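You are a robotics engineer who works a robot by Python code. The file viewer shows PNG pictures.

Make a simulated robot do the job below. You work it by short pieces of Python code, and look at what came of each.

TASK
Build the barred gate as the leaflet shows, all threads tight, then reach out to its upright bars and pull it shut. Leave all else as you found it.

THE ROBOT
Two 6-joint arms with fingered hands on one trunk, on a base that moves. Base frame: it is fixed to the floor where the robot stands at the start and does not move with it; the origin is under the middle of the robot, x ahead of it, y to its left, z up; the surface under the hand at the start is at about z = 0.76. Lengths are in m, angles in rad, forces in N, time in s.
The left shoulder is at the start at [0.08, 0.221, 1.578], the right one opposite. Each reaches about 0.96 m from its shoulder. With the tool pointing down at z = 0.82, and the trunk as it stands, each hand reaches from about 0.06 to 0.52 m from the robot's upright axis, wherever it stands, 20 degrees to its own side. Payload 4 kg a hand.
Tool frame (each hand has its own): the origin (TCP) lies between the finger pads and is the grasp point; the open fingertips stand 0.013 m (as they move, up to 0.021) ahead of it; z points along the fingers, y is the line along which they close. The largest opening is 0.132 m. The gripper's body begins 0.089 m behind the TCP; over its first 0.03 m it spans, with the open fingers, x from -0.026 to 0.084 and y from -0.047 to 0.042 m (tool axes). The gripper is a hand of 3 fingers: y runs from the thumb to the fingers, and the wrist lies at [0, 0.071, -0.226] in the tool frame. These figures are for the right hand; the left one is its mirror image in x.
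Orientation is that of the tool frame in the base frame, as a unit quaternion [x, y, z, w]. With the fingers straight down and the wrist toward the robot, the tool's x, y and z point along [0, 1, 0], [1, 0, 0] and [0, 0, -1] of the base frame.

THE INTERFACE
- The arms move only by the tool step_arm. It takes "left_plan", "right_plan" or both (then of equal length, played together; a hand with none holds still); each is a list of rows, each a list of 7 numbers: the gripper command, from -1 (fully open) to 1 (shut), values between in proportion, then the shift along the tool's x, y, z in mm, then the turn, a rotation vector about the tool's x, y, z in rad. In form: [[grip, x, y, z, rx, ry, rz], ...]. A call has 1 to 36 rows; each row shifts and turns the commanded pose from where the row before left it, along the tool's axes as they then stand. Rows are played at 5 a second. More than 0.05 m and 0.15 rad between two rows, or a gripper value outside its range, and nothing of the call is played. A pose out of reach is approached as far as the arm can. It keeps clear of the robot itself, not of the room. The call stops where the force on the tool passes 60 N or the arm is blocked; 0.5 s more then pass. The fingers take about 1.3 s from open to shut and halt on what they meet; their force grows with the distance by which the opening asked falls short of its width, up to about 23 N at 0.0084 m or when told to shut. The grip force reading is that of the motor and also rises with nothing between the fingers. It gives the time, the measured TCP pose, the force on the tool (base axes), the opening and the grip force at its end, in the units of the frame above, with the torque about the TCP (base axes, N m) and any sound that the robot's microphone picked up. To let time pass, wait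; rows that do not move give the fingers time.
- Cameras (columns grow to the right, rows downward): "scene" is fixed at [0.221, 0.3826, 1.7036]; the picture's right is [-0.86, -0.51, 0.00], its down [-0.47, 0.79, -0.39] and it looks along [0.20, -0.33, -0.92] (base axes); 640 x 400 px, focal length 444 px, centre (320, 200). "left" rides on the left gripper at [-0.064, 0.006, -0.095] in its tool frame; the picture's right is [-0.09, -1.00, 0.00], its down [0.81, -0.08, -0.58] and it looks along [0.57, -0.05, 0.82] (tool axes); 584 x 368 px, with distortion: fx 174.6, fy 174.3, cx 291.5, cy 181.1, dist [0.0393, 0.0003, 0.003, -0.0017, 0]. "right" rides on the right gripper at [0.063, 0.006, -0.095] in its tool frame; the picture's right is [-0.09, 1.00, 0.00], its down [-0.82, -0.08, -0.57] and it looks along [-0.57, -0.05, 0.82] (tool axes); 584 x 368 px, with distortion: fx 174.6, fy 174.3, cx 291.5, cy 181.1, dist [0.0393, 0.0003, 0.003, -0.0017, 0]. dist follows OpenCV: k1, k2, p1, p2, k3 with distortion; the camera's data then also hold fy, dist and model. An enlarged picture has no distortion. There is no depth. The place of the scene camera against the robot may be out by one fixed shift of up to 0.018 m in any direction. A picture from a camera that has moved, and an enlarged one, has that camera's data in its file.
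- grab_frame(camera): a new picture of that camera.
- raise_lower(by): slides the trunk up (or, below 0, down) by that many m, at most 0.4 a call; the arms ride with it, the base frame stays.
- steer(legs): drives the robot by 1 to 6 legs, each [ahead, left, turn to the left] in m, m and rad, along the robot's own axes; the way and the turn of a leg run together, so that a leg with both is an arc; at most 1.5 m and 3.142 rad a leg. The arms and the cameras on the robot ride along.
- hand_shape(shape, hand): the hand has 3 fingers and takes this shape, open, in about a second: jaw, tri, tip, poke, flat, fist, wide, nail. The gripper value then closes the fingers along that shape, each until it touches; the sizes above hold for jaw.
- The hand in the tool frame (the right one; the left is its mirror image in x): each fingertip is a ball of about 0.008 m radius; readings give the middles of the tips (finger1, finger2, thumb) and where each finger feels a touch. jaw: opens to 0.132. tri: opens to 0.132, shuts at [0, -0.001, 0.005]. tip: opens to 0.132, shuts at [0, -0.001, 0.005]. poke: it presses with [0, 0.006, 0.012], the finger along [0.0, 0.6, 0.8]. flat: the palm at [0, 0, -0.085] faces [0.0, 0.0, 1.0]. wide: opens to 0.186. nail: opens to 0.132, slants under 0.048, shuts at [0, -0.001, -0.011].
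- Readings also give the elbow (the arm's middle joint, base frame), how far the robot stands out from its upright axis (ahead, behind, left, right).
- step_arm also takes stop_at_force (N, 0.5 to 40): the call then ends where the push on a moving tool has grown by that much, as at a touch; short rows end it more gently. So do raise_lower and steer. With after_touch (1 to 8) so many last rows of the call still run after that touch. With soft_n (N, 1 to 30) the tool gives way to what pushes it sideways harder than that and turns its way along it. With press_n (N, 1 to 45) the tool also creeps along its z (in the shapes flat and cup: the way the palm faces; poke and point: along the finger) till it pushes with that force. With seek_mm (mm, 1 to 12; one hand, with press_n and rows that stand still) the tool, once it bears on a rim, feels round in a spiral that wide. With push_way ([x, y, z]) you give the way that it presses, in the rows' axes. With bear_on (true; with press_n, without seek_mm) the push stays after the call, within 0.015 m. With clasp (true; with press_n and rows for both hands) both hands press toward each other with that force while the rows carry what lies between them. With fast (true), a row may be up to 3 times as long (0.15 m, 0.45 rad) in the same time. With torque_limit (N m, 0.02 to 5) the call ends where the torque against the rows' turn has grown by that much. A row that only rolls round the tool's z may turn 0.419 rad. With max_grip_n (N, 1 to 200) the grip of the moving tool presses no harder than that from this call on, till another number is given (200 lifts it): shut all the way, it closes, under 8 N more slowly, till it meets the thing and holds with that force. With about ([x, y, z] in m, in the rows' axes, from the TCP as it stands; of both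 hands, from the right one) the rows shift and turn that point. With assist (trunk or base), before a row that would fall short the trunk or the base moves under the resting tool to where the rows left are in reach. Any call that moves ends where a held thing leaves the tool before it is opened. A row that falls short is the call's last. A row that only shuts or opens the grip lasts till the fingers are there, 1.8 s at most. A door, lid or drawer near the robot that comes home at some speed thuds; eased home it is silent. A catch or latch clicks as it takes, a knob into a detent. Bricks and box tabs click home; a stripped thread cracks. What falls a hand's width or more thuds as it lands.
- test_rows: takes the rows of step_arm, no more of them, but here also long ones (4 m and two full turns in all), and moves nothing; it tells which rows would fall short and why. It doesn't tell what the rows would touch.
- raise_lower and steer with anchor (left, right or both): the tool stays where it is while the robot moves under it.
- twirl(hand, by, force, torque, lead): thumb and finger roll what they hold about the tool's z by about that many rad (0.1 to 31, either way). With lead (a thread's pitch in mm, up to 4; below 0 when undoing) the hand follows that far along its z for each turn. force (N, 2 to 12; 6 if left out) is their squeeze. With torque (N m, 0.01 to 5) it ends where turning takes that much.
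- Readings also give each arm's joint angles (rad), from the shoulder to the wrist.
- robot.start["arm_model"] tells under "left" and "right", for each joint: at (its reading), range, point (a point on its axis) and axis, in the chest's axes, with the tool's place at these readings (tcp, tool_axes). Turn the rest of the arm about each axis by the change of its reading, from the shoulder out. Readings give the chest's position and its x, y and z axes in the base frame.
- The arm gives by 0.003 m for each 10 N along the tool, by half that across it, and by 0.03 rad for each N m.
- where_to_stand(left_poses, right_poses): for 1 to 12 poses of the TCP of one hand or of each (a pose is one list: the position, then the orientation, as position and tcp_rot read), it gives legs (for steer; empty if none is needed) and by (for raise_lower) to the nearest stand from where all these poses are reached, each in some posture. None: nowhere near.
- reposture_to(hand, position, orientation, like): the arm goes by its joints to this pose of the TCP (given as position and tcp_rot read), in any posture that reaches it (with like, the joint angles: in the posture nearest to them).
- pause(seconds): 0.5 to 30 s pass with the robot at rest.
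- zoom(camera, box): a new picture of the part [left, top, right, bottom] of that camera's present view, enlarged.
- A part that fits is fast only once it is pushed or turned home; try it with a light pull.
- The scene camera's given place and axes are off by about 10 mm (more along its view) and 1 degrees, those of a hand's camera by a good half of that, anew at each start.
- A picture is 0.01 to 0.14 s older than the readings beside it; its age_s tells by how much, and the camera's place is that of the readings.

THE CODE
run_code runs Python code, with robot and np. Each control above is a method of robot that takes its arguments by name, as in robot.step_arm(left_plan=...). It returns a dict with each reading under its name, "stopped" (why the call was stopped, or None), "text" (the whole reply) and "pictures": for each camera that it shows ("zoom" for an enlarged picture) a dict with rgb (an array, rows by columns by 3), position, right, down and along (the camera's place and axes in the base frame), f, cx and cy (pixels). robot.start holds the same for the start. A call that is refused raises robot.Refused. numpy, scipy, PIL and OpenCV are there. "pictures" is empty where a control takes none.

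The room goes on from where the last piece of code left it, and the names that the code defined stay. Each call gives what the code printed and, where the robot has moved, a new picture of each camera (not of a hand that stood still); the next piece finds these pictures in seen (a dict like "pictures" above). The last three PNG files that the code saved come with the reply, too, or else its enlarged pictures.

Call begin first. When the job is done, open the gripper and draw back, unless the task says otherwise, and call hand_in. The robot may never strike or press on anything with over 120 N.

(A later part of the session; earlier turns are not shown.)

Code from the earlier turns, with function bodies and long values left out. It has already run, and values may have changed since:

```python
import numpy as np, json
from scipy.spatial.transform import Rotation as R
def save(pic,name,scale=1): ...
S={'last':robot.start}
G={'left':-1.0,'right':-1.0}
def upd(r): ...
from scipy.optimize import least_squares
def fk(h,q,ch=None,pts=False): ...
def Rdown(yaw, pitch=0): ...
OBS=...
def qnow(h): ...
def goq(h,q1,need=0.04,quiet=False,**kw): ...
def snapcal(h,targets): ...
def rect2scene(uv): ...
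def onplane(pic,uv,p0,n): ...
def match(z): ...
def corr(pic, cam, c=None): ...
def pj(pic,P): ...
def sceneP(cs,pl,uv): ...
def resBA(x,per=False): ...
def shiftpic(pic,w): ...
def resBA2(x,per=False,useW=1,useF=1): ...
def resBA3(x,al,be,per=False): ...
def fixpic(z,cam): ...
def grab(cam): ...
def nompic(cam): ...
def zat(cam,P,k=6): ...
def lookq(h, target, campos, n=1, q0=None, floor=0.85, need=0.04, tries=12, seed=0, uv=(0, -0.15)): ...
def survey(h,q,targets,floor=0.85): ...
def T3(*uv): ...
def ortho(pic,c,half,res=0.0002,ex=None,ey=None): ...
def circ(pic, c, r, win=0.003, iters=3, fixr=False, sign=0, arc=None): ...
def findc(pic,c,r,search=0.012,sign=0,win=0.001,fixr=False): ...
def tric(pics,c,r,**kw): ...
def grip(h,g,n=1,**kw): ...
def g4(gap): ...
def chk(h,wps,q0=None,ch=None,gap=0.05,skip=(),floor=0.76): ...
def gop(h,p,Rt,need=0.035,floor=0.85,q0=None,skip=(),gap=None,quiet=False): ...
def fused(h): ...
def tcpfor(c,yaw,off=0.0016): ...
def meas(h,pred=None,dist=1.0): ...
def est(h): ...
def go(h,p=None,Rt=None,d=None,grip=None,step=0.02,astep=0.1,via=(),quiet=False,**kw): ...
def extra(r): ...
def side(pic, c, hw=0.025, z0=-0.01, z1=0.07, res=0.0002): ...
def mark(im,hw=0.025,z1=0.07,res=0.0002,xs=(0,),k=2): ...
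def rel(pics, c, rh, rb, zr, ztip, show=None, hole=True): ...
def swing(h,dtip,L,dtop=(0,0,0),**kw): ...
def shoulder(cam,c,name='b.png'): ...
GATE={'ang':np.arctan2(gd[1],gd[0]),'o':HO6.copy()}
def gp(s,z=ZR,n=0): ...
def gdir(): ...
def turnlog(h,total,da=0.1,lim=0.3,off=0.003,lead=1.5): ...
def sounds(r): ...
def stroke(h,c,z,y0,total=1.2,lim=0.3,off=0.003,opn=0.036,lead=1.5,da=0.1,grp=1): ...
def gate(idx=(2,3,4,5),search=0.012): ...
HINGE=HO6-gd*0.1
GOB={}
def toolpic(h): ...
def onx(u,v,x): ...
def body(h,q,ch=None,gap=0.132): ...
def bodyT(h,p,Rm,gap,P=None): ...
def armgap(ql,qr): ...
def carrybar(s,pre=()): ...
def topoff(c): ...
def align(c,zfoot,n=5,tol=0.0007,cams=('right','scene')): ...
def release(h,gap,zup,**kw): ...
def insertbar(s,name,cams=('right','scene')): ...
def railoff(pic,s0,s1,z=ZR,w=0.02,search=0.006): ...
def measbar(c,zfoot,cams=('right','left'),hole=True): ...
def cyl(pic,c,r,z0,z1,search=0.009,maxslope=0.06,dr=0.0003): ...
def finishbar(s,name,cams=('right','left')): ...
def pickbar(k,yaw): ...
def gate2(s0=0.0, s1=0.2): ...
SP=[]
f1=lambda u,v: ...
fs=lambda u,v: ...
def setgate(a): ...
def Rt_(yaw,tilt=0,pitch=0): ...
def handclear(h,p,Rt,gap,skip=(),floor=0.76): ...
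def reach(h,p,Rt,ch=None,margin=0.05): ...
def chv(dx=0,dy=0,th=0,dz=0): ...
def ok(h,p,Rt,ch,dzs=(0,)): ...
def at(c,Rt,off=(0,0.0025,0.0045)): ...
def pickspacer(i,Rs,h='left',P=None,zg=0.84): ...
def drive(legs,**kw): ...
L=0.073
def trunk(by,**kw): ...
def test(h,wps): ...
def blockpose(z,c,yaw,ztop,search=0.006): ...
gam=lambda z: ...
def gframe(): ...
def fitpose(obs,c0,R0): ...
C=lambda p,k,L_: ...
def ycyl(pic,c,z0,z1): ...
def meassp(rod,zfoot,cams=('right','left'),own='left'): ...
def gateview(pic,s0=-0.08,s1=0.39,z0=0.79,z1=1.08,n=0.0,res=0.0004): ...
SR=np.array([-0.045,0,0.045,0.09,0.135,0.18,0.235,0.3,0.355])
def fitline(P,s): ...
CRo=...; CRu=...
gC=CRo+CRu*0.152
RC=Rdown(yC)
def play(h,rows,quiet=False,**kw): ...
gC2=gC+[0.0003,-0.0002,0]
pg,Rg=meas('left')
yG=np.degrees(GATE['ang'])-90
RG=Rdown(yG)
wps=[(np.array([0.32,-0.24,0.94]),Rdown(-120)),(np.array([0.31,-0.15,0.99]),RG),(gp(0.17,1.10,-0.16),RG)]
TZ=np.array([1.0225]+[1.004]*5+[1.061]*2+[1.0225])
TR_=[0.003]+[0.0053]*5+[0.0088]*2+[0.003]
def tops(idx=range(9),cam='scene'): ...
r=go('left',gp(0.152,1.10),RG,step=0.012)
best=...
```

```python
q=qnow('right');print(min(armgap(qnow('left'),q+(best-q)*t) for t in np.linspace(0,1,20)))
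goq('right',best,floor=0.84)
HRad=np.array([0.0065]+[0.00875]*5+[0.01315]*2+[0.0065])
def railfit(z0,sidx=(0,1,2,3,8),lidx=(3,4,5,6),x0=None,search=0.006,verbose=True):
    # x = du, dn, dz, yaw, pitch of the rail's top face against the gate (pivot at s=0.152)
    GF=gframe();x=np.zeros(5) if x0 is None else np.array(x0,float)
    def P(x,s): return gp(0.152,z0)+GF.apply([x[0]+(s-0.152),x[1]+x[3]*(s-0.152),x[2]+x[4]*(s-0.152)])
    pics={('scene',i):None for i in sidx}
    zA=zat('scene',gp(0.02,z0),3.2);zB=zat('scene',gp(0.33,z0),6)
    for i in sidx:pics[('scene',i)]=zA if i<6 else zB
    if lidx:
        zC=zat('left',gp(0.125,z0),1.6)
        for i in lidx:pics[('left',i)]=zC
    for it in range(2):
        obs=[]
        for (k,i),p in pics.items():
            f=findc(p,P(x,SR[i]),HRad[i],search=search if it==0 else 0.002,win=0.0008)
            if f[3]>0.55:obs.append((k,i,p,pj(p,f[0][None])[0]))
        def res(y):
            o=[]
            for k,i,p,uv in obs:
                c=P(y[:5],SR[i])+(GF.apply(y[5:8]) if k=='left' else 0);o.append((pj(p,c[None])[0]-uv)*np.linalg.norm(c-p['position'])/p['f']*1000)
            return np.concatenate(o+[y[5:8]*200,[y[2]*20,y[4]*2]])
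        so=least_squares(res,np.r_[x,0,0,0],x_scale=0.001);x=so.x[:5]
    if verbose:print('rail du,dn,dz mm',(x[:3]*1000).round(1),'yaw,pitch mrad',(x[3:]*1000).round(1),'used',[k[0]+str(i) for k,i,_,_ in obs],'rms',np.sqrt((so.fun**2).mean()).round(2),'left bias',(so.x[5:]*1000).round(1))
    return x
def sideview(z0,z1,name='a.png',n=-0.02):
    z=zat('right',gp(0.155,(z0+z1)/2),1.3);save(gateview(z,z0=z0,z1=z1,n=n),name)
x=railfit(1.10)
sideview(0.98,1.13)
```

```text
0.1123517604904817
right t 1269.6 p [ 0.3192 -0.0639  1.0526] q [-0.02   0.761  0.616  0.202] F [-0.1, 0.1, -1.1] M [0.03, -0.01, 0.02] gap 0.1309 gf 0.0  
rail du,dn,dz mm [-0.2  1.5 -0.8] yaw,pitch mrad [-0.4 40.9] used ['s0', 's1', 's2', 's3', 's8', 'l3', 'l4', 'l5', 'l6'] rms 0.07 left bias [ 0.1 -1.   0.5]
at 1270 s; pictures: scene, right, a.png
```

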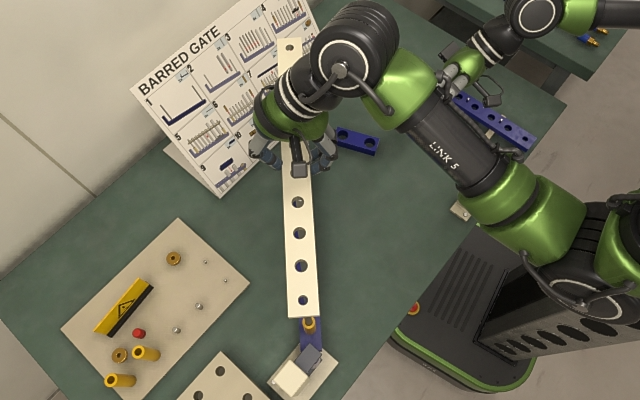

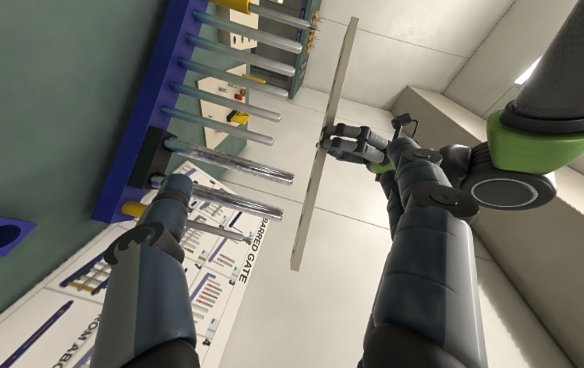

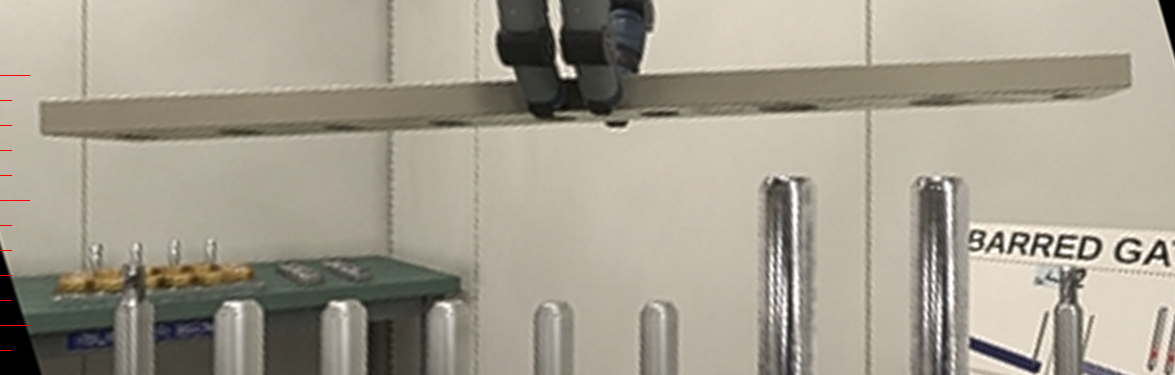

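```python
def railcorr(x,z0,dz=0,**kw):
    GF=gframe();piv=gp(0.152,z0)+GF.apply(x[:3]);p,Rt=est('left');dR=R.from_rotvec(GF.apply([0,x[4],-x[3]]))
    return go('left',gp(0.152,z0+dz)+dR.apply(p-piv),dR*Rt,astep=0.015,step=kw.pop('step',0.004),**kw)
railcorr(x,1.10,-0.012)
x=railfit(1.088);upd(robot.pause(seconds=3));x=railfit(1.088,x0=x)
sideview(0.98,1.13)
```

```text
left t 1270.6 p [0.4181 0.1248 1.0871] err mm [ 0.1  0.2 -0.5] rot mrad [-2. -2.  0.] F [0.5, -0.4, -5.4] M [0.04, 0.0, 0.01] gap 0.0352 gf 22.9 
rail du,dn,dz mm [0.4 0.1 0.3] yaw,pitch mrad [-0.3 11.7] used ['s0', 's1', 's2', 's3', 's8', 'l3', 'l4', 'l5', 'l6'] rms 0.08 left bias [-0.3 -1.3 -0.2]
rail du,dn,dz mm [ 0.4 -0.1 -0.2] yaw,pitch mrad [-0.2  7.7] used ['s0', 's1', 's2', 's3', 's8', 'l3', 'l4', 'l5', 'l6'] rms 0.06 left bias [-0.4 -1.2  0.2]
at 1274 s; pictures: scene, left, a.png
```

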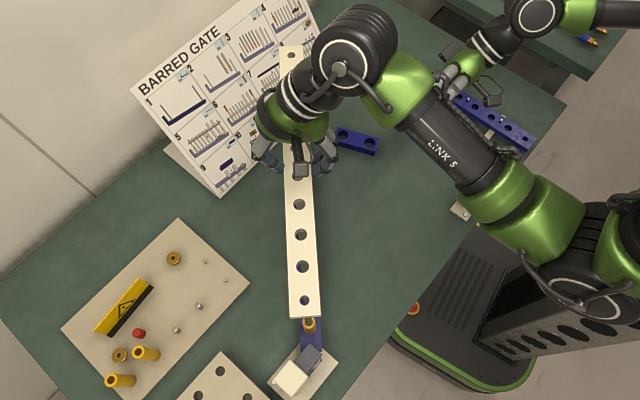

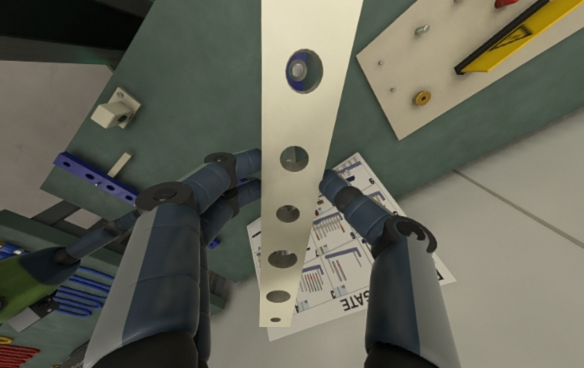

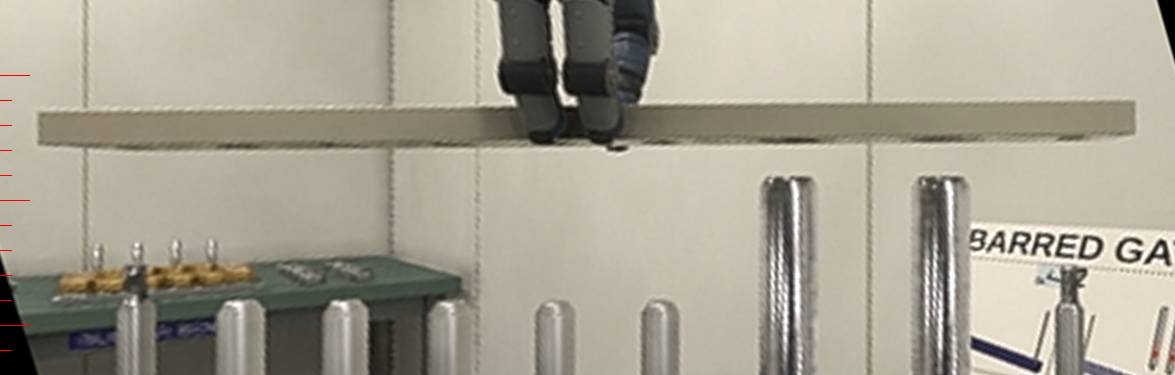

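```python
r=railcorr(x,1.088,-0.044,stop_at_force=4,step=0.003)
if not r['stopped']:
    x=railfit(1.044,search=0.003)
    r=railcorr(x,1.044,-0.012,stop_at_force=4,step=0.003)
if not r['stopped']:
    x=railfit(1.032,search=0.003,sidx=(0,1,2,3,8),lidx=(3,4,5))
    r=railcorr(x,1.032,-0.04,stop_at_force=4,step=0.002)
sideview(0.93,1.08)
```

```text
left t 1277.0 p [0.4184 0.1248 1.0434] err mm [ 0.5 -0.4  0.1] rot mrad [-0.  0. -1.] F [0.8, 0.3, -5.4] M [-0.03, -0.01, 0.02] gap 0.0348 gf 23.5 
rail du,dn,dz mm [ 0.4 -0.5  0.9] yaw,pitch mrad [ 0.5 -0.5] used ['s0', 's1', 's2', 's3', 's8', 'l3', 'l4', 'l5', 'l6'] rms 0.05 left bias [ 0.5 -0.5  0.2]
left t 1278.4 p [0.4185 0.1256 1.0311] err mm [-0.2  0.2  0.6] rot mrad [-0.  0.  0.] F [-0.7, -0.6, -5.7] M [0.0, -0.01, 0.03] gap 0.0348 gf 23.4 
rail du,dn,dz mm [-0.7  0.5  1. ] yaw,pitch mrad [-0.1  2.7] used ['s0', 's1', 's2', 's3', 's8', 'l3', 'l4', 'l5'] rms 0.07 left bias [-0.  -1.3  0.5]
left t 1283.0 p [0.4184 0.1247 0.9897] err mm [-0.1 -0.1 -0.4] rot mrad [-1. -0.  0.] F [1.2, -1.0, -4.9] M [0.0, -0.03, -0.01] gap 0.0348 gf 23.0
at 1283 s; pictures: scene, left, a.png
```

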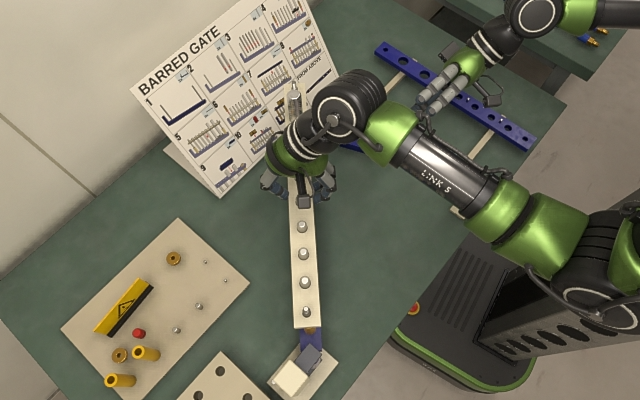

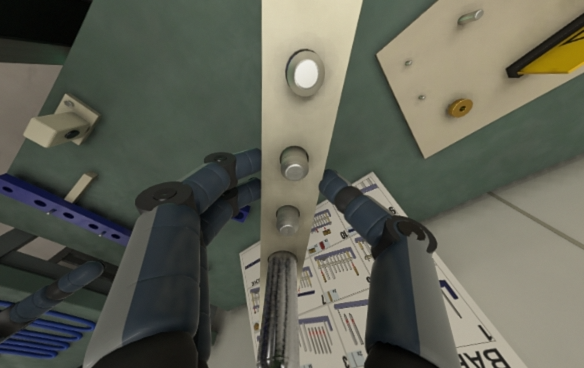

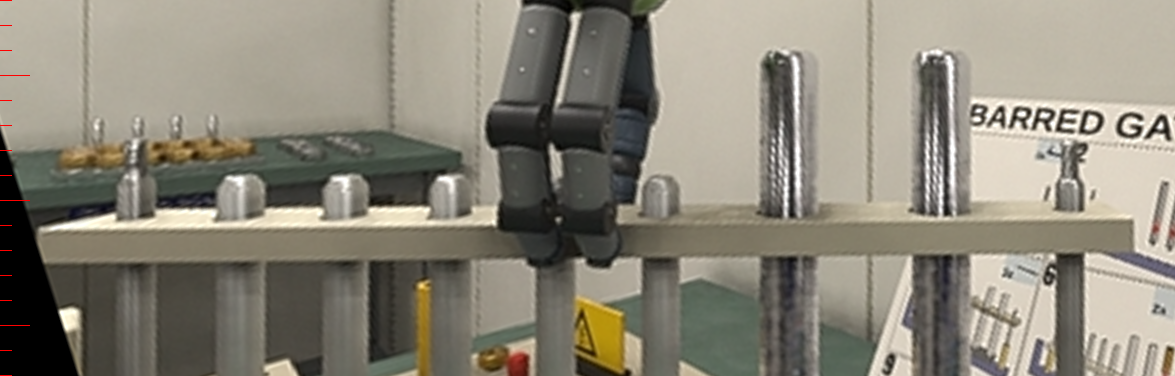

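```python
r=go('left',d=[0,0,-0.06],step=0.004,stop_at_force=4)
if not r['stopped']: r=go('left',d=[0,0,-0.0115],step=0.001,stop_at_force=3)
z=zat('right',gp(0.14,0.97),2.0);save(gateview(z,0.0,0.3,0.87,1.07,n=0,res=0.0003),'b.png')
```

```text
left t 1284.5 p [0.4183 0.1258 0.978 ] err mm [-0.   1.1 48.3] rot mrad [-2. -3. -0.] F [1.4, -0.8, -4.3] M [0.0, -0.01, 0.0] gap 0.035 gf 22.7 stopped in row 5 (left hand): the force on the tool changed by as much as was asked; the commanded pose now lies on the row's line, as far along as the tool got
at 1285 s; pictures: scene, left, b.png
```

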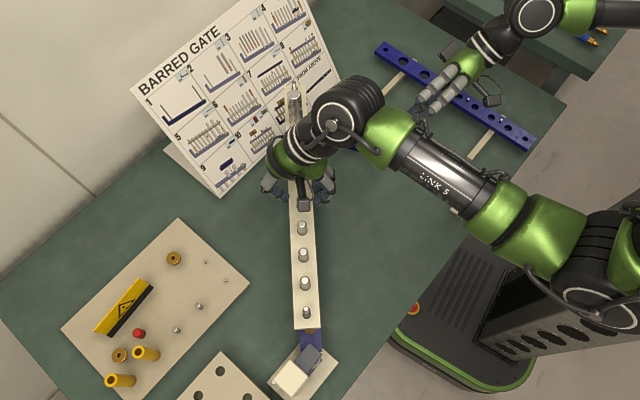

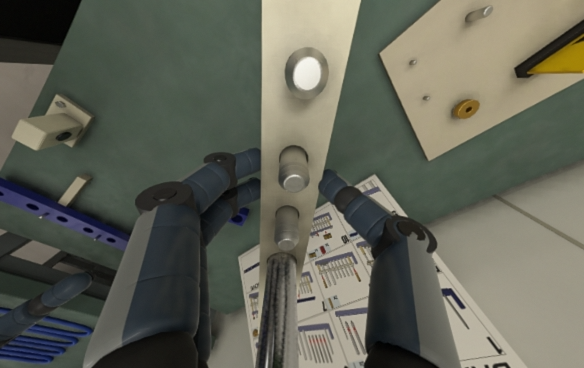

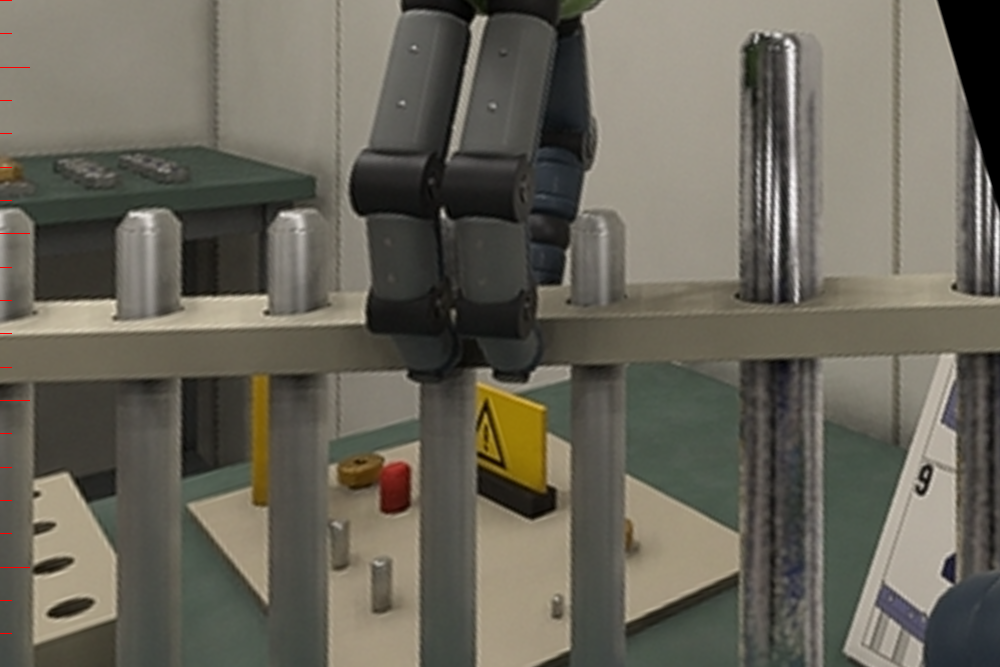

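```python
def edgefit(pic,zt,s0=-0.05,s1=0.36,skip=(0.12,0.19)):
    # lower edge of the rail's near side face from the side camera -> height at s=0.152 and pitch
    x=railfit(zt,sidx=(0,1,2,8),lidx=(),search=0.008,verbose=False);return x
x=railfit(0.979,sidx=(0,1,2),lidx=(3,4,5),search=0.004)
u_,n_=gdir()
p,Rt=est('left');dR=R.from_rotvec(n_*0.03)
r=go('left',p+u_*0.0005+[0,0,0.001],dR*Rt,astep=0.01)
r=upd(robot.pause(seconds=1));print(r['left_mean force'],r['left_moment'])
sideview(0.88,1.08)
```

```text
rail du,dn,dz mm [-0.8  0.1  1.5] yaw,pitch mrad [-2.5 17.6] used ['s0', 's1', 's2', 'l3', 'l4', 'l5'] rms 0.09 left bias [-0.5 -1.5  0.1]
left t 1285.6 p [0.419  0.1254 0.9791] err mm [0.4 0.  0.1] rot mrad [2. 2. 0.] F [1.2, 0.6, -4.9] M [0.01, -0.02, 0.0] gap 0.035 gf 22.9 
[-0.05, -0.06, -5.56] [0.01, 0.0, 0.0]
at 1287 s; pictures: scene, a.png
```

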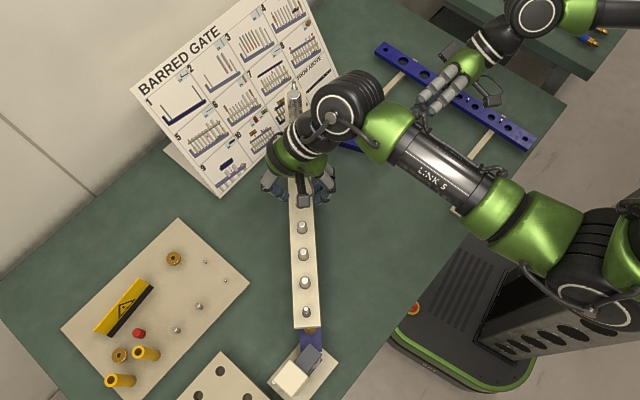

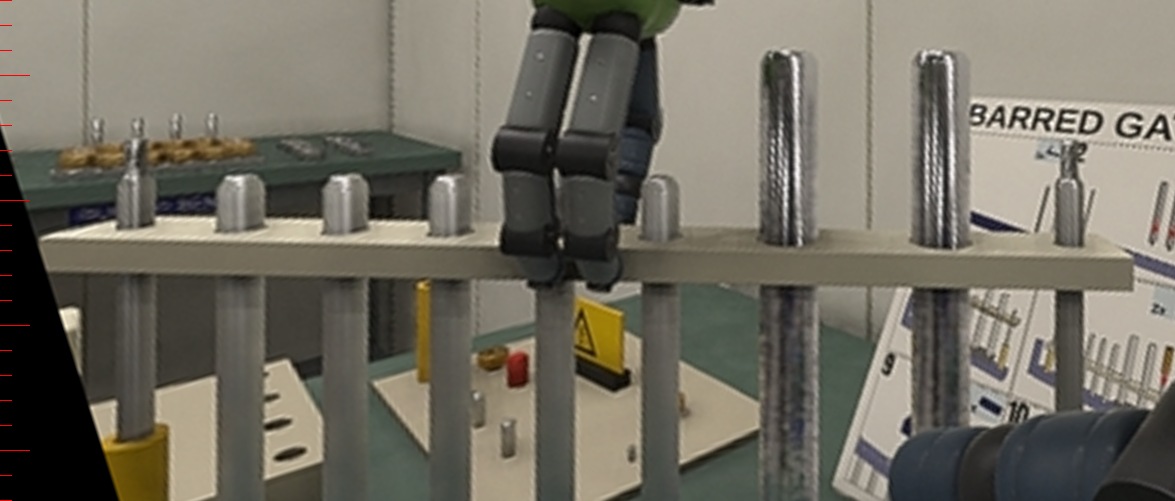

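```python
for i in range(7):
    p,Rt=est('left')
    if p[2]<0.9215:break
    r=go('left',d=[0,0,-min(0.015,p[2]-0.9205)],step=0.002,stop_at_force=4)
    x=railfit(est('left')[0][2]+0.0015,sidx=(0,1,2),lidx=(),search=0.004)
    if r['stopped']:break
sideview(0.86,1.08)
```

```text
left t 1288.6 p [0.4188 0.1257 0.9649] err mm [-0.2  0.3  0.8] rot mrad [0. 1. 0.] F [-0.1, -0.5, -6.0] M [-0.01, 0.02, -0.04] gap 0.035 gf 23.3 
rail du,dn,dz mm [-0.2  0.3 -0.6] yaw,pitch mrad [ -1.6 -34.4] used ['s0', 's1', 's2'] rms 0.03 left bias [0. 0. 0.]
left t 1290.7 p [0.4186 0.1258 0.9501] err mm [-0.2  0.   0.1] rot mrad [1. 0. 0.] F [1.7, -1.5, -4.9] M [-0.01, -0.02, 0.0] gap 0.035 gf 22.9 
rail du,dn,dz mm [ 0.9  0.  -0.7] yaw,pitch mrad [-3.3 23.2] used ['s0', 's1', 's2'] rms 0.02 left bias [0. 0. 0.]
left t 1292.7 p [0.4185 0.1256 0.9349] err mm [-0.1 -0.1 -0.2] rot mrad [ 0. -0.  0.] F [1.1, -3.0, -5.1] M [-0.01, -0.03, 0.05] gap 0.035 gf 23.1 
rail du,dn,dz mm [ 2.  -0.2 -3.3] yaw,pitch mrad [-4.3 49.2] used ['s0', 's1', 's2'] rms 0.05 left bias [0. 0. 0.]
left t 1294.8 p [0.4183 0.1259 0.9206] err mm [-0.2  0.2  0.1] rot mrad [ 0.  0. -0.] F [1.6, -2.4, -5.7] M [-0.08, -0.02, 0.01] gap 0.0349 gf 22.8 
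rail du,dn,dz mm [ 2.  -0.3 -0. ] yaw,pitch mrad [-4.4 74.6] used ['s0', 's1', 's2'] rms 0.06 left bias [0. 0. 0.]
at 1295 s; pictures: scene, left, a.png
```

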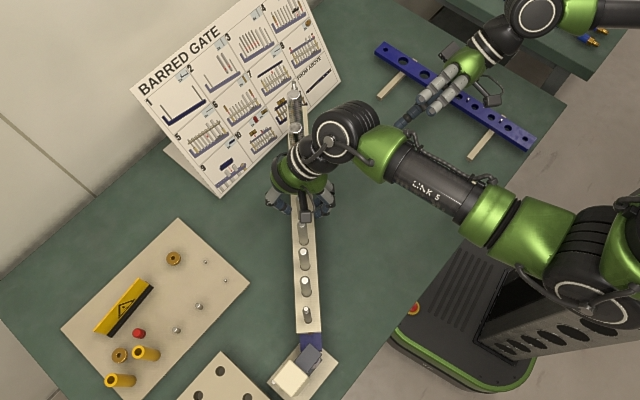

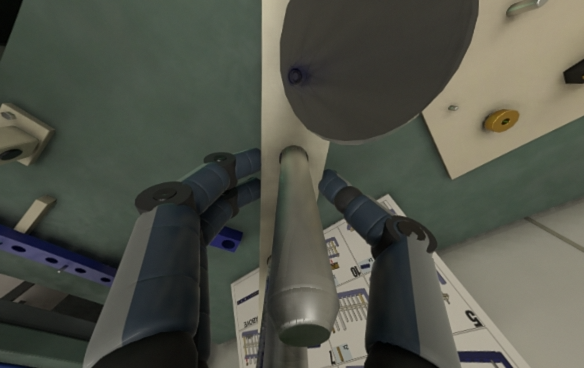

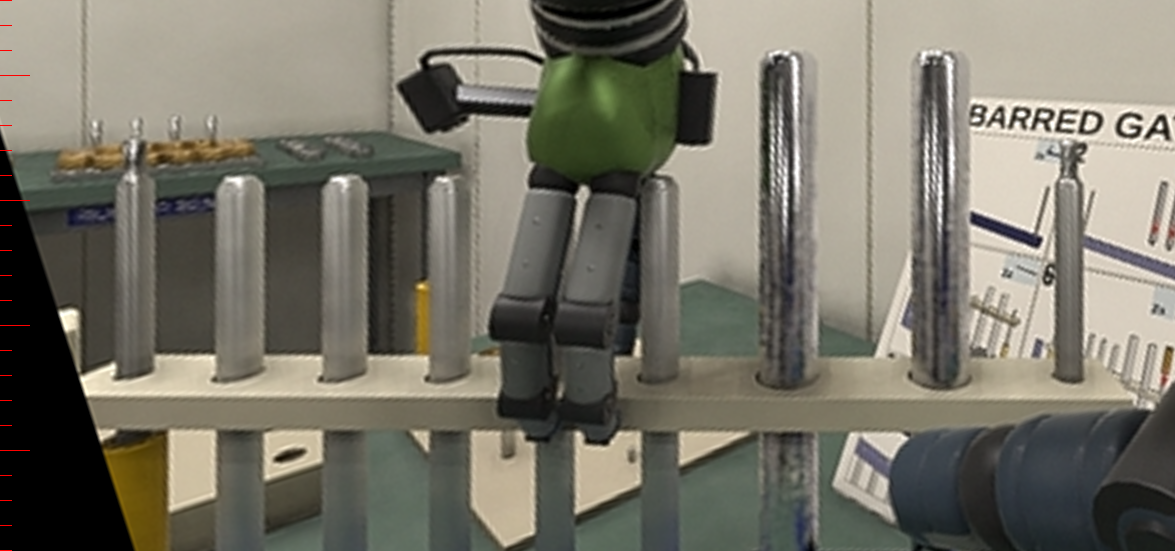

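```python
for g_ in(0.033,0.037,0.041,0.05): r=grip('left',g4(g_));print(r['left_finger_gap'],r['left_force'],sounds(r))
release('left',0.056,1.0)
go('left',d=[0,0,0.1],step=0.02,quiet=True)
qR=lookq('right',gp(0.16,0.9),gp(0.2,0.93,-0.30),floor=0.80,need=0.02,tries=30,uv=(0,-0.3));goq('right',qR,floor=0.80,need=0.02)
z=zat('right',gp(0.155,0.9),1.3);save(gateview(z,z0=0.8,z1=1.0,n=-0.015),'a.png')
```

```text
0.035 [2.4, -2.5, -5.2] []
0.0363 [-0.2, -0.1, 0.0] []
0.04 [-0.3, -0.2, 0.1] []
0.0498 [0.0, -0.2, 0.5] []
left t 1300.5 p [0.4183 0.1262 0.9994] err mm [ 0.6  0.4 -0.6] rot mrad [1. 0. 1.] F [0.1, -0.1, 0.1] M [0.03, 0.02, -0.03] gap 0.0555 gf 0.0 
[] []
right t 1303.5 p [ 0.3035 -0.0349  0.9224] q [0.133 0.735 0.633 0.203] F [-0.4, -0.4, -0.4] M [0.02, -0.01, 0.02] gap 0.1309 gf 0.0
at 1303 s; pictures: scene, right, left, a.png
```

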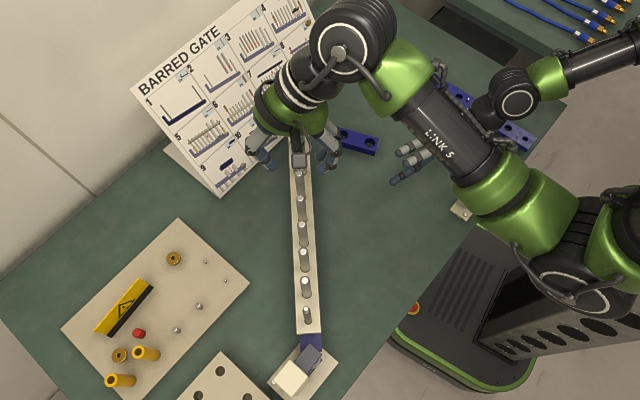

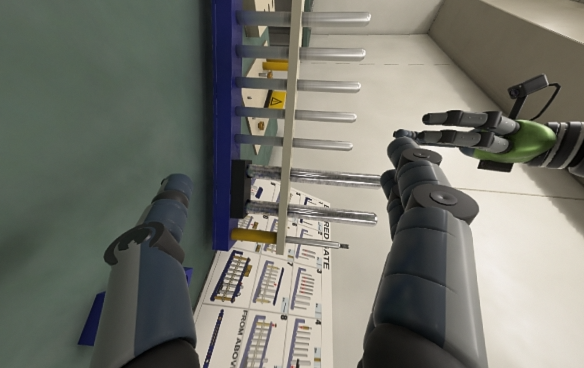

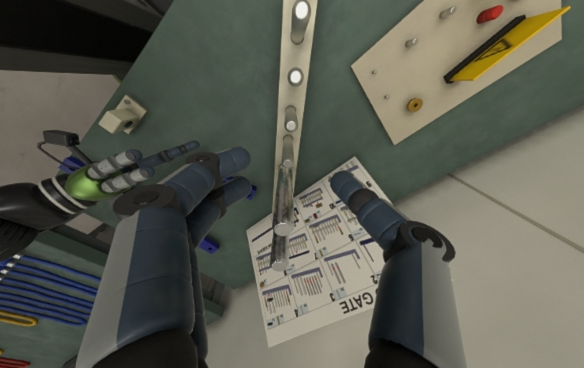

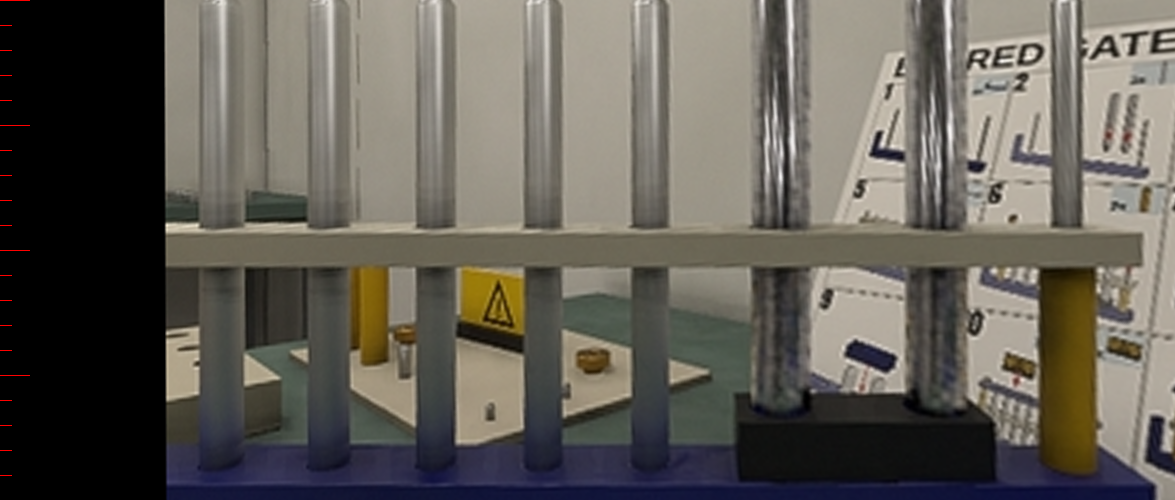

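```python
def setgate(a):
    GATE['ang']=a;GATE['o']=HINGE+0.1*np.array([np.cos(a),np.sin(a),0])
    for k,(s,zt,r_) in GOB.items():OBS[k]=(gp(s),gp(s,zt),r_)
    OBS['rail']=(gp(-0.08,0.79),gp(0.37,0.79),0.026)
    for k,zz in RAILS.items():
        for j,n in enumerate((-0.013,0.013)):OBS[k+str(j)]=(gp(-0.058,zz,n),gp(0.368,zz,n),0.009)
RAILS={'mid':0.901};setgate(GATE['ang'])
for dx,dy in((0,0),(0,0.06),(-0.03,0.06)):
    ch=chv(dx,dy);o=[]
    for p,y in((np.r_[SP[2][:2],0.845],-125),(np.r_[SP[3][:2],0.845],-115),(gp(-0.045,1.11),-125),(gp(-0.045,0.985),-125),(gp(0.355,1.11),-170),(gp(0.355,0.985),-170)):
        q,e=reach('left',p,Rdown(y),ch);o.append('%.3f(%.2f,%.2f,%.2f)'%(e,q[1],q[5],q[6]))
    print(dx,dy,o)
print(handclear('left',gp(0.355,0.985),Rdown(-170),0.031,skip=('farrod',)),handclear('left',gp(-0.045,0.985),Rdown(-130),0.031,skip=('nearrod',)))
```

```text
0 0 ['0.000(0.34,-0.62,-2.26)', '0.000(0.58,-0.54,-1.95)', '0.000(-0.49,-1.53,-2.34)', '0.000(-0.53,-1.20,-2.13)', '0.000(0.30,-1.47,-2.44)', '0.000(0.25,-1.16,-2.26)']
0 0.06 ['0.000(0.26,-0.72,-2.15)', '0.000(0.41,-0.70,-1.98)', '0.000(-0.46,-1.70,-2.10)', '0.000(-0.51,-1.39,-1.87)', '0.000(0.39,-1.47,-2.33)', '0.000(0.36,-1.17,-2.15)']
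-0.03 0.06 ['0.000(0.37,-0.68,-2.07)', '0.000(0.58,-0.62,-1.81)', '0.000(-0.37,-1.71,-2.15)', '0.000(-0.43,-1.39,-1.91)', '0.000(0.45,-1.42,-2.35)', '0.000(0.43,-1.12,-2.16)']
(0.0122, 'H0') (0.0175, 'B6')
at 1303 s; pictures: none, as the robot has not moved
```

```python
go('right',d=[-0.02,-0.2,0.08],step=0.03,quiet=True)
r=drive([[0.02,0.15,-0.006]])
r=upd(robot.hand_shape(shape='tip',hand='left'));G['left']=-1
pickspacer(2,Rdown(-130))
gate2(0.1,0.2)
```

```text
!! ["right hand out of reach, approached as far as the arm can: row 7 (row 7: the arm would meet the robot's body; short by 0.02 m and 0.0 rad)"]
base [-0.0114, 0.024, -0.001]  []
top [-0.0009 -0.0008  0.    ] (0.0065, 5.8033281907317976e-05, 1.0)
left t 1317.1 p [0.5358 0.4818 0.8448] err mm [-0.1 -0.2  0.3] rot mrad [ 0. -0.  0.] F [-0.1, -0.1, 0.2] M [0.02, 0.0, 0.02] gap 0.0308 gf 0.1 
[-0.12, -0.08, 0.4] 0.0122 16.0 [[-0.0087, 0.0088, 0.004], [0.0065, 0.0091, 0.0056], [-0.0001, -0.0081, 0.0033]]
left t 1321.5 p [0.5356 0.4816 0.885 ] err mm [-0.1 -0.2  0.2] rot mrad [ 0. -0.  0.] F [-0.7, 0.0, -0.8] M [0.03, 0.03, 0.02] gap 0.0122 gf 16.0 
gate -53.36 moved mm 5.1 0.0201
at 1322 s; pictures: scene, right, left, 1383_zoom.png, 1391_zoom.png
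```

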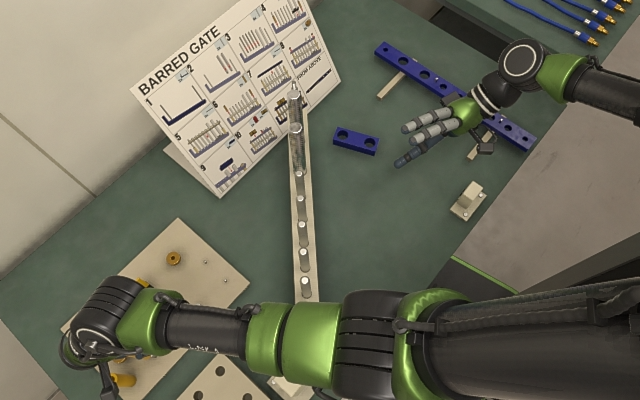

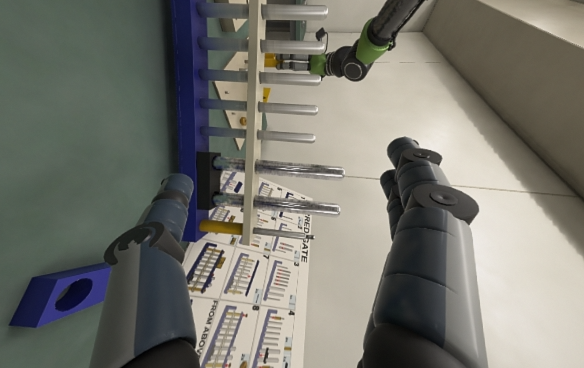

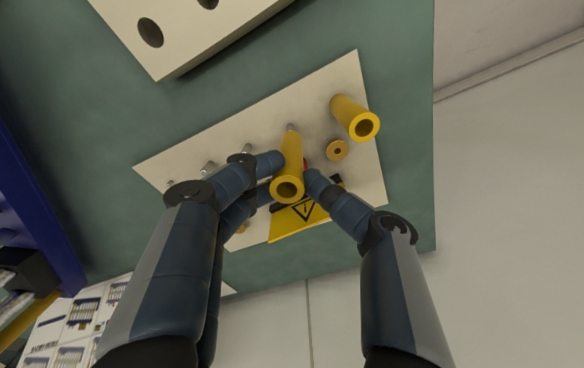

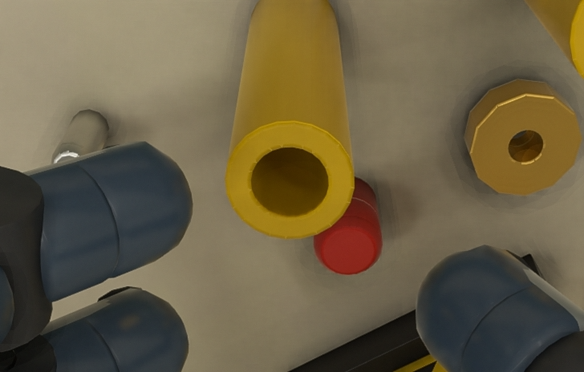

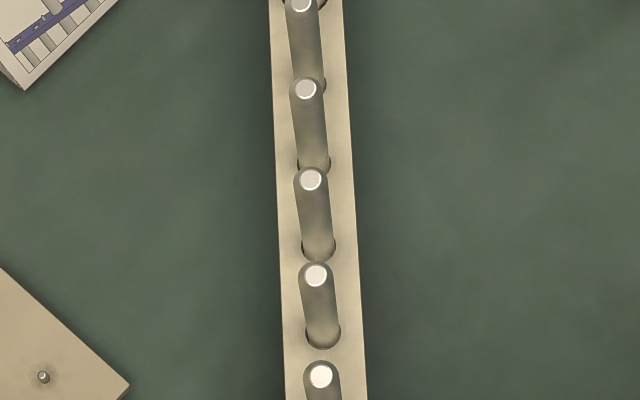

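```python
setgate(np.radians(-54.53))
TZ[1:6]=1.005;TZ[6:8]=1.060
def gate3(idx=(6,7),search=0.008):
    a=[]
    for i in idx:
        c0=gp(SR[i],TZ[i]);f=findc(zat('scene',c0,6),c0,TR_[i],search=search,win=0.0008)
        if f[3]>0.6:a.append((gframe().inv().apply(f[0]-c0)[1]+0.0002)/(SR[i]+0.1))
    setgate(GATE['ang']+np.mean(a));print('gate',np.degrees(GATE['ang']).round(2),np.degrees(a).round(2))
gate3()
rodF=gp(0.355,1.0225);Rw=Rdown(-175)
qR=lookq('right',rodF-[0,0,0.01],rodF+np.array([-0.27,-0.08,0.02]),floor=0.82,need=0.03,tries=30,uv=(0,-0.3));print(qR,fk('right',qR)[0],[armgap(reach('left',gp(0.355,z),Rw)[0],qR) for z in(1.11,0.985)])
goq('right',qR,floor=0.82)
p,Rt=est('left')
wps=[(np.array([p[0],p[1],1.0]),Rt),(np.array([0.53,0.35,1.115]),Rdown(-140)),(gp(0.355,1.115,0.06),Rw),(at([*rodF[:2],1.11],Rw),Rw)]
test('left',wps);r=go('left',*wps[-1],via=wps[:-1],step=0.02);assert not r['stopped']
go('left',at([*rodF[:2],1.108],Rw),Rw,quiet=True)
d,s=meassp(rodF,0.015,('right','scene'),'left')
```

```text
gate -54.54 [ 0.   -0.02]
[ 0.4803 -0.4999  0.      1.6665  1.114  -1.2247 -1.2712] [ 0.378  -0.113   1.0143] [np.float64(0.09010694686050923), np.float64(0.08639942214822123)]
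   !! ["right hand out of reach, approached as far as the arm can: row 1 (row 1: the arm would meet the robot's body; short by 0.011 m and 0.087 rad)"]
right t 1322.3 p [ 0.3093 -0.0441  0.9845] q [0.145 0.732 0.634 0.205] F [-0.1, 0.8, 1.1] M [-0.02, -0.05, 0.02] gap 0.1309 gf 0.0  
every row is in reach
left t 1330.4 p [ 0.5389 -0.0415  1.113 ] err mm [-0.2 -1.9 -1.5] rot mrad [-1. -0. -2.] F [-0.1, -1.0, 0.7] M [0.0, 0.0, 0.0] gap 0.0128 gf 16.7 
 | right rod -0.6 off 0.4 slope -0.012 n 321 | scene rod 0.0 off -2.7 slope 0.018 n 318 => [3.3 0.2] [-0.028  0.007]
at 1331 s; pictures: scene, left, a.png
```

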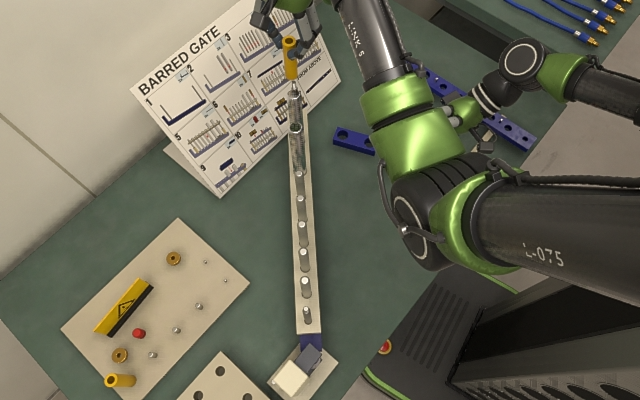

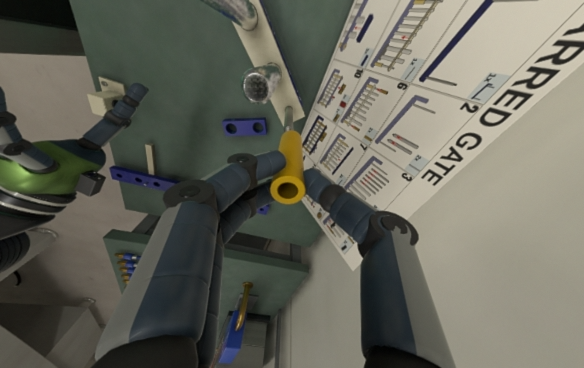

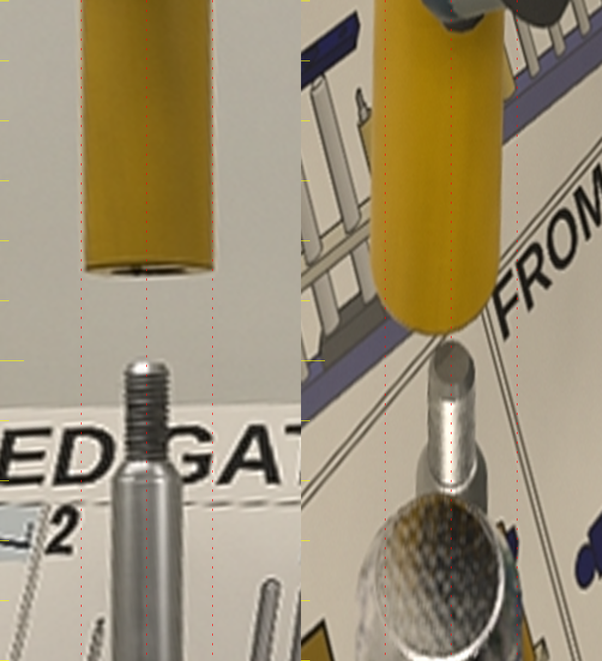

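```python
def putspacer(rod,cams,d,s):
    swing('left',-d,L,dtop=-(d+s*L)+[0,0,-0.007],astep=0.03,step=0.004,quiet=True)
    d,s=meassp(rod,0.008,cams,'left');assert np.linalg.norm(d)<0.002
    swing('left',-d,L,dtop=-(d+s*L)*0.7,astep=0.03,quiet=True)
    r=go('left',d=[0,0,-0.135],step=0.004,stop_at_force=4);print(sounds(r))
    return r
r=putspacer(rodF,('right','scene'),d,s)
z=zat('right',gp(0.33,0.96),3);save(gateview(z,0.25,0.39,0.88,1.07,res=0.0003),'b.png')
```

```text
| right rod -0.6 off -0.8 slope 0.004 n 321 | scene rod 0.0 off -0.5 slope 0.000 n 307 => [-0.   0.8] [ 0.002 -0.004]
left t 1339.3 p [ 0.5385 -0.0388  0.9841] err mm [ 0.2  1.  12.6] rot mrad [3. 1. 1.] F [-1.0, -1.3, 2.2] M [0.01, -0.01, 0.01] gap 0.0122 gf 22.8 stopped in row 33 (left hand): the force on the tool changed by as much as was asked; the commanded pose now lies on the row's line, as far along as the tool got
[]
at 1339 s; pictures: scene, left, a.png, b.png
```

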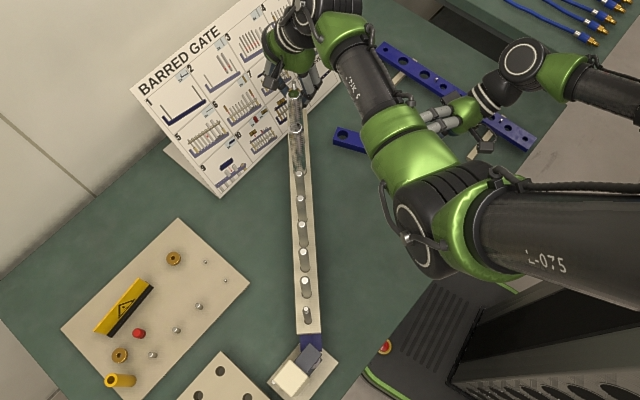

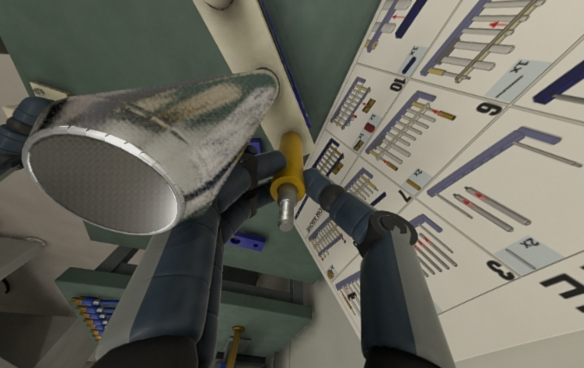

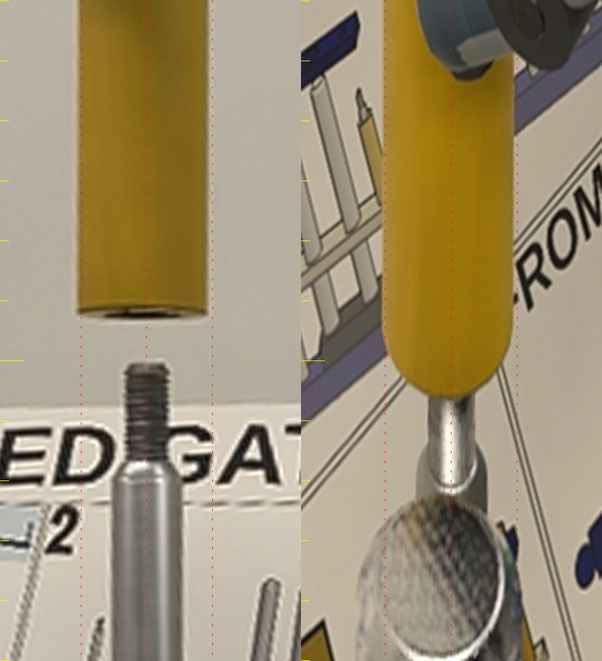

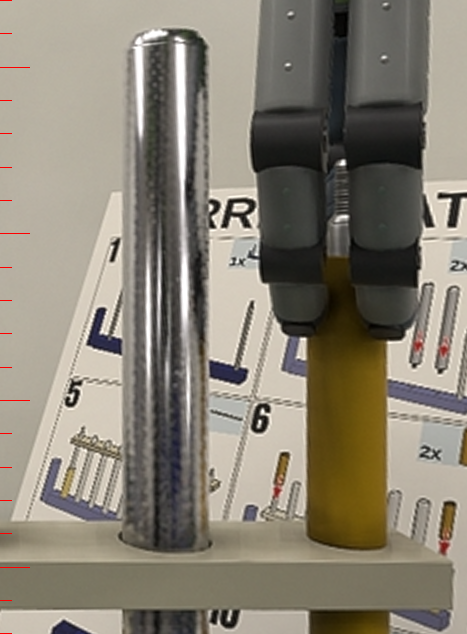

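```python
release('left',0.03,1.11,stop_at_force=4,quiet=True)
GOB['farsp']=(0.355,0.985,0.011)
print(qnow('right'),S['last']['right_elbow'])
gop('left',np.array([0.52,0.40,1.08]),Rdown(-125))
gate3()
rodN=gp(-0.045,1.0225)
qR=lookq('right',rodN-[0,0,0.01],np.array([0.24,-0.02,1.02]),floor=0.82,need=0.03,tries=30,uv=(0,-0.3));print(qR,fk('right',qR)[0],[armgap(reach('left',gp(-0.045,z),Rdown(-125))[0],qR) for z in(1.11,0.985)])
r=go('right',d=[0.02,0.03,0.0],step=0.01)
goq('right',qR,floor=0.82)
pickspacer(3,Rdown(-118))
```

```text
[] []
[ 0.29  -0.571  0.     1.766  0.841 -1.08  -1.784] [-0.0995, -0.1439, 1.2407]
left t 1351.6 p [0.5195 0.3984 1.0786] q [ 0.953 -0.302  0.001  0.001] F [-0.3, 0.0, 0.2] M [0.0, -0.01, 0.0] gap 0.0304 gf 0.0  
gate -54.55 [-0.06  0.03]
[-0.2635 -0.3829  0.      1.7853  0.7988 -1.0721 -1.8998] [0.2907 0.083  1.0274] [np.float64(0.10647201207002414), np.float64(0.1032429742824606)]
right t 1353.1 p [ 0.3283 -0.0136  0.9856] err mm [-0.1 -0.1 -0.1] rot mrad [ 0. -1. -0.] F [0.9, 1.1, -0.8] M [-0.03, 0.01, 0.02] gap 0.1309 gf 0.0 
right t 1354.9 p [0.2886 0.0824 1.0275] q [-0.192  0.729  0.649  0.105] F [-0.4, -0.1, -0.3] M [0.01, -0.01, 0.0] gap 0.1309 gf 0.0  
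top [-0.0011  0.0003  0.    ] (0.0065, 6.631590597665033e-05, 1.0)
left t 1361.0 p [0.5449 0.5422 0.8448] err mm [0.  0.1 0.2] rot mrad [ 1.  1. -0.] F [-0.6, -0.9, -0.3] M [-0.01, 0.0, 0.0] gap 0.0317 gf 0.1 
[-0.17, -0.35, 0.32] 0.0123 22.8 [[-0.0073, 0.0084, 0.0047], [0.0077, 0.0087, 0.005], [-0.0001, -0.0074, 0.003]]
left t 1365.4 p [0.5444 0.5421 0.885 ] err mm [-0.5 -0.1  0.2] rot mrad [1. 1. 1.] F [0.0, -0.3, -0.3] M [-0.01, 0.01, -0.04] gap 0.0123 gf 22.7
at 1365 s; pictures: scene, right, left, 1422_zoom.png, 1423_zoom.png, 1433_zoom.png
```

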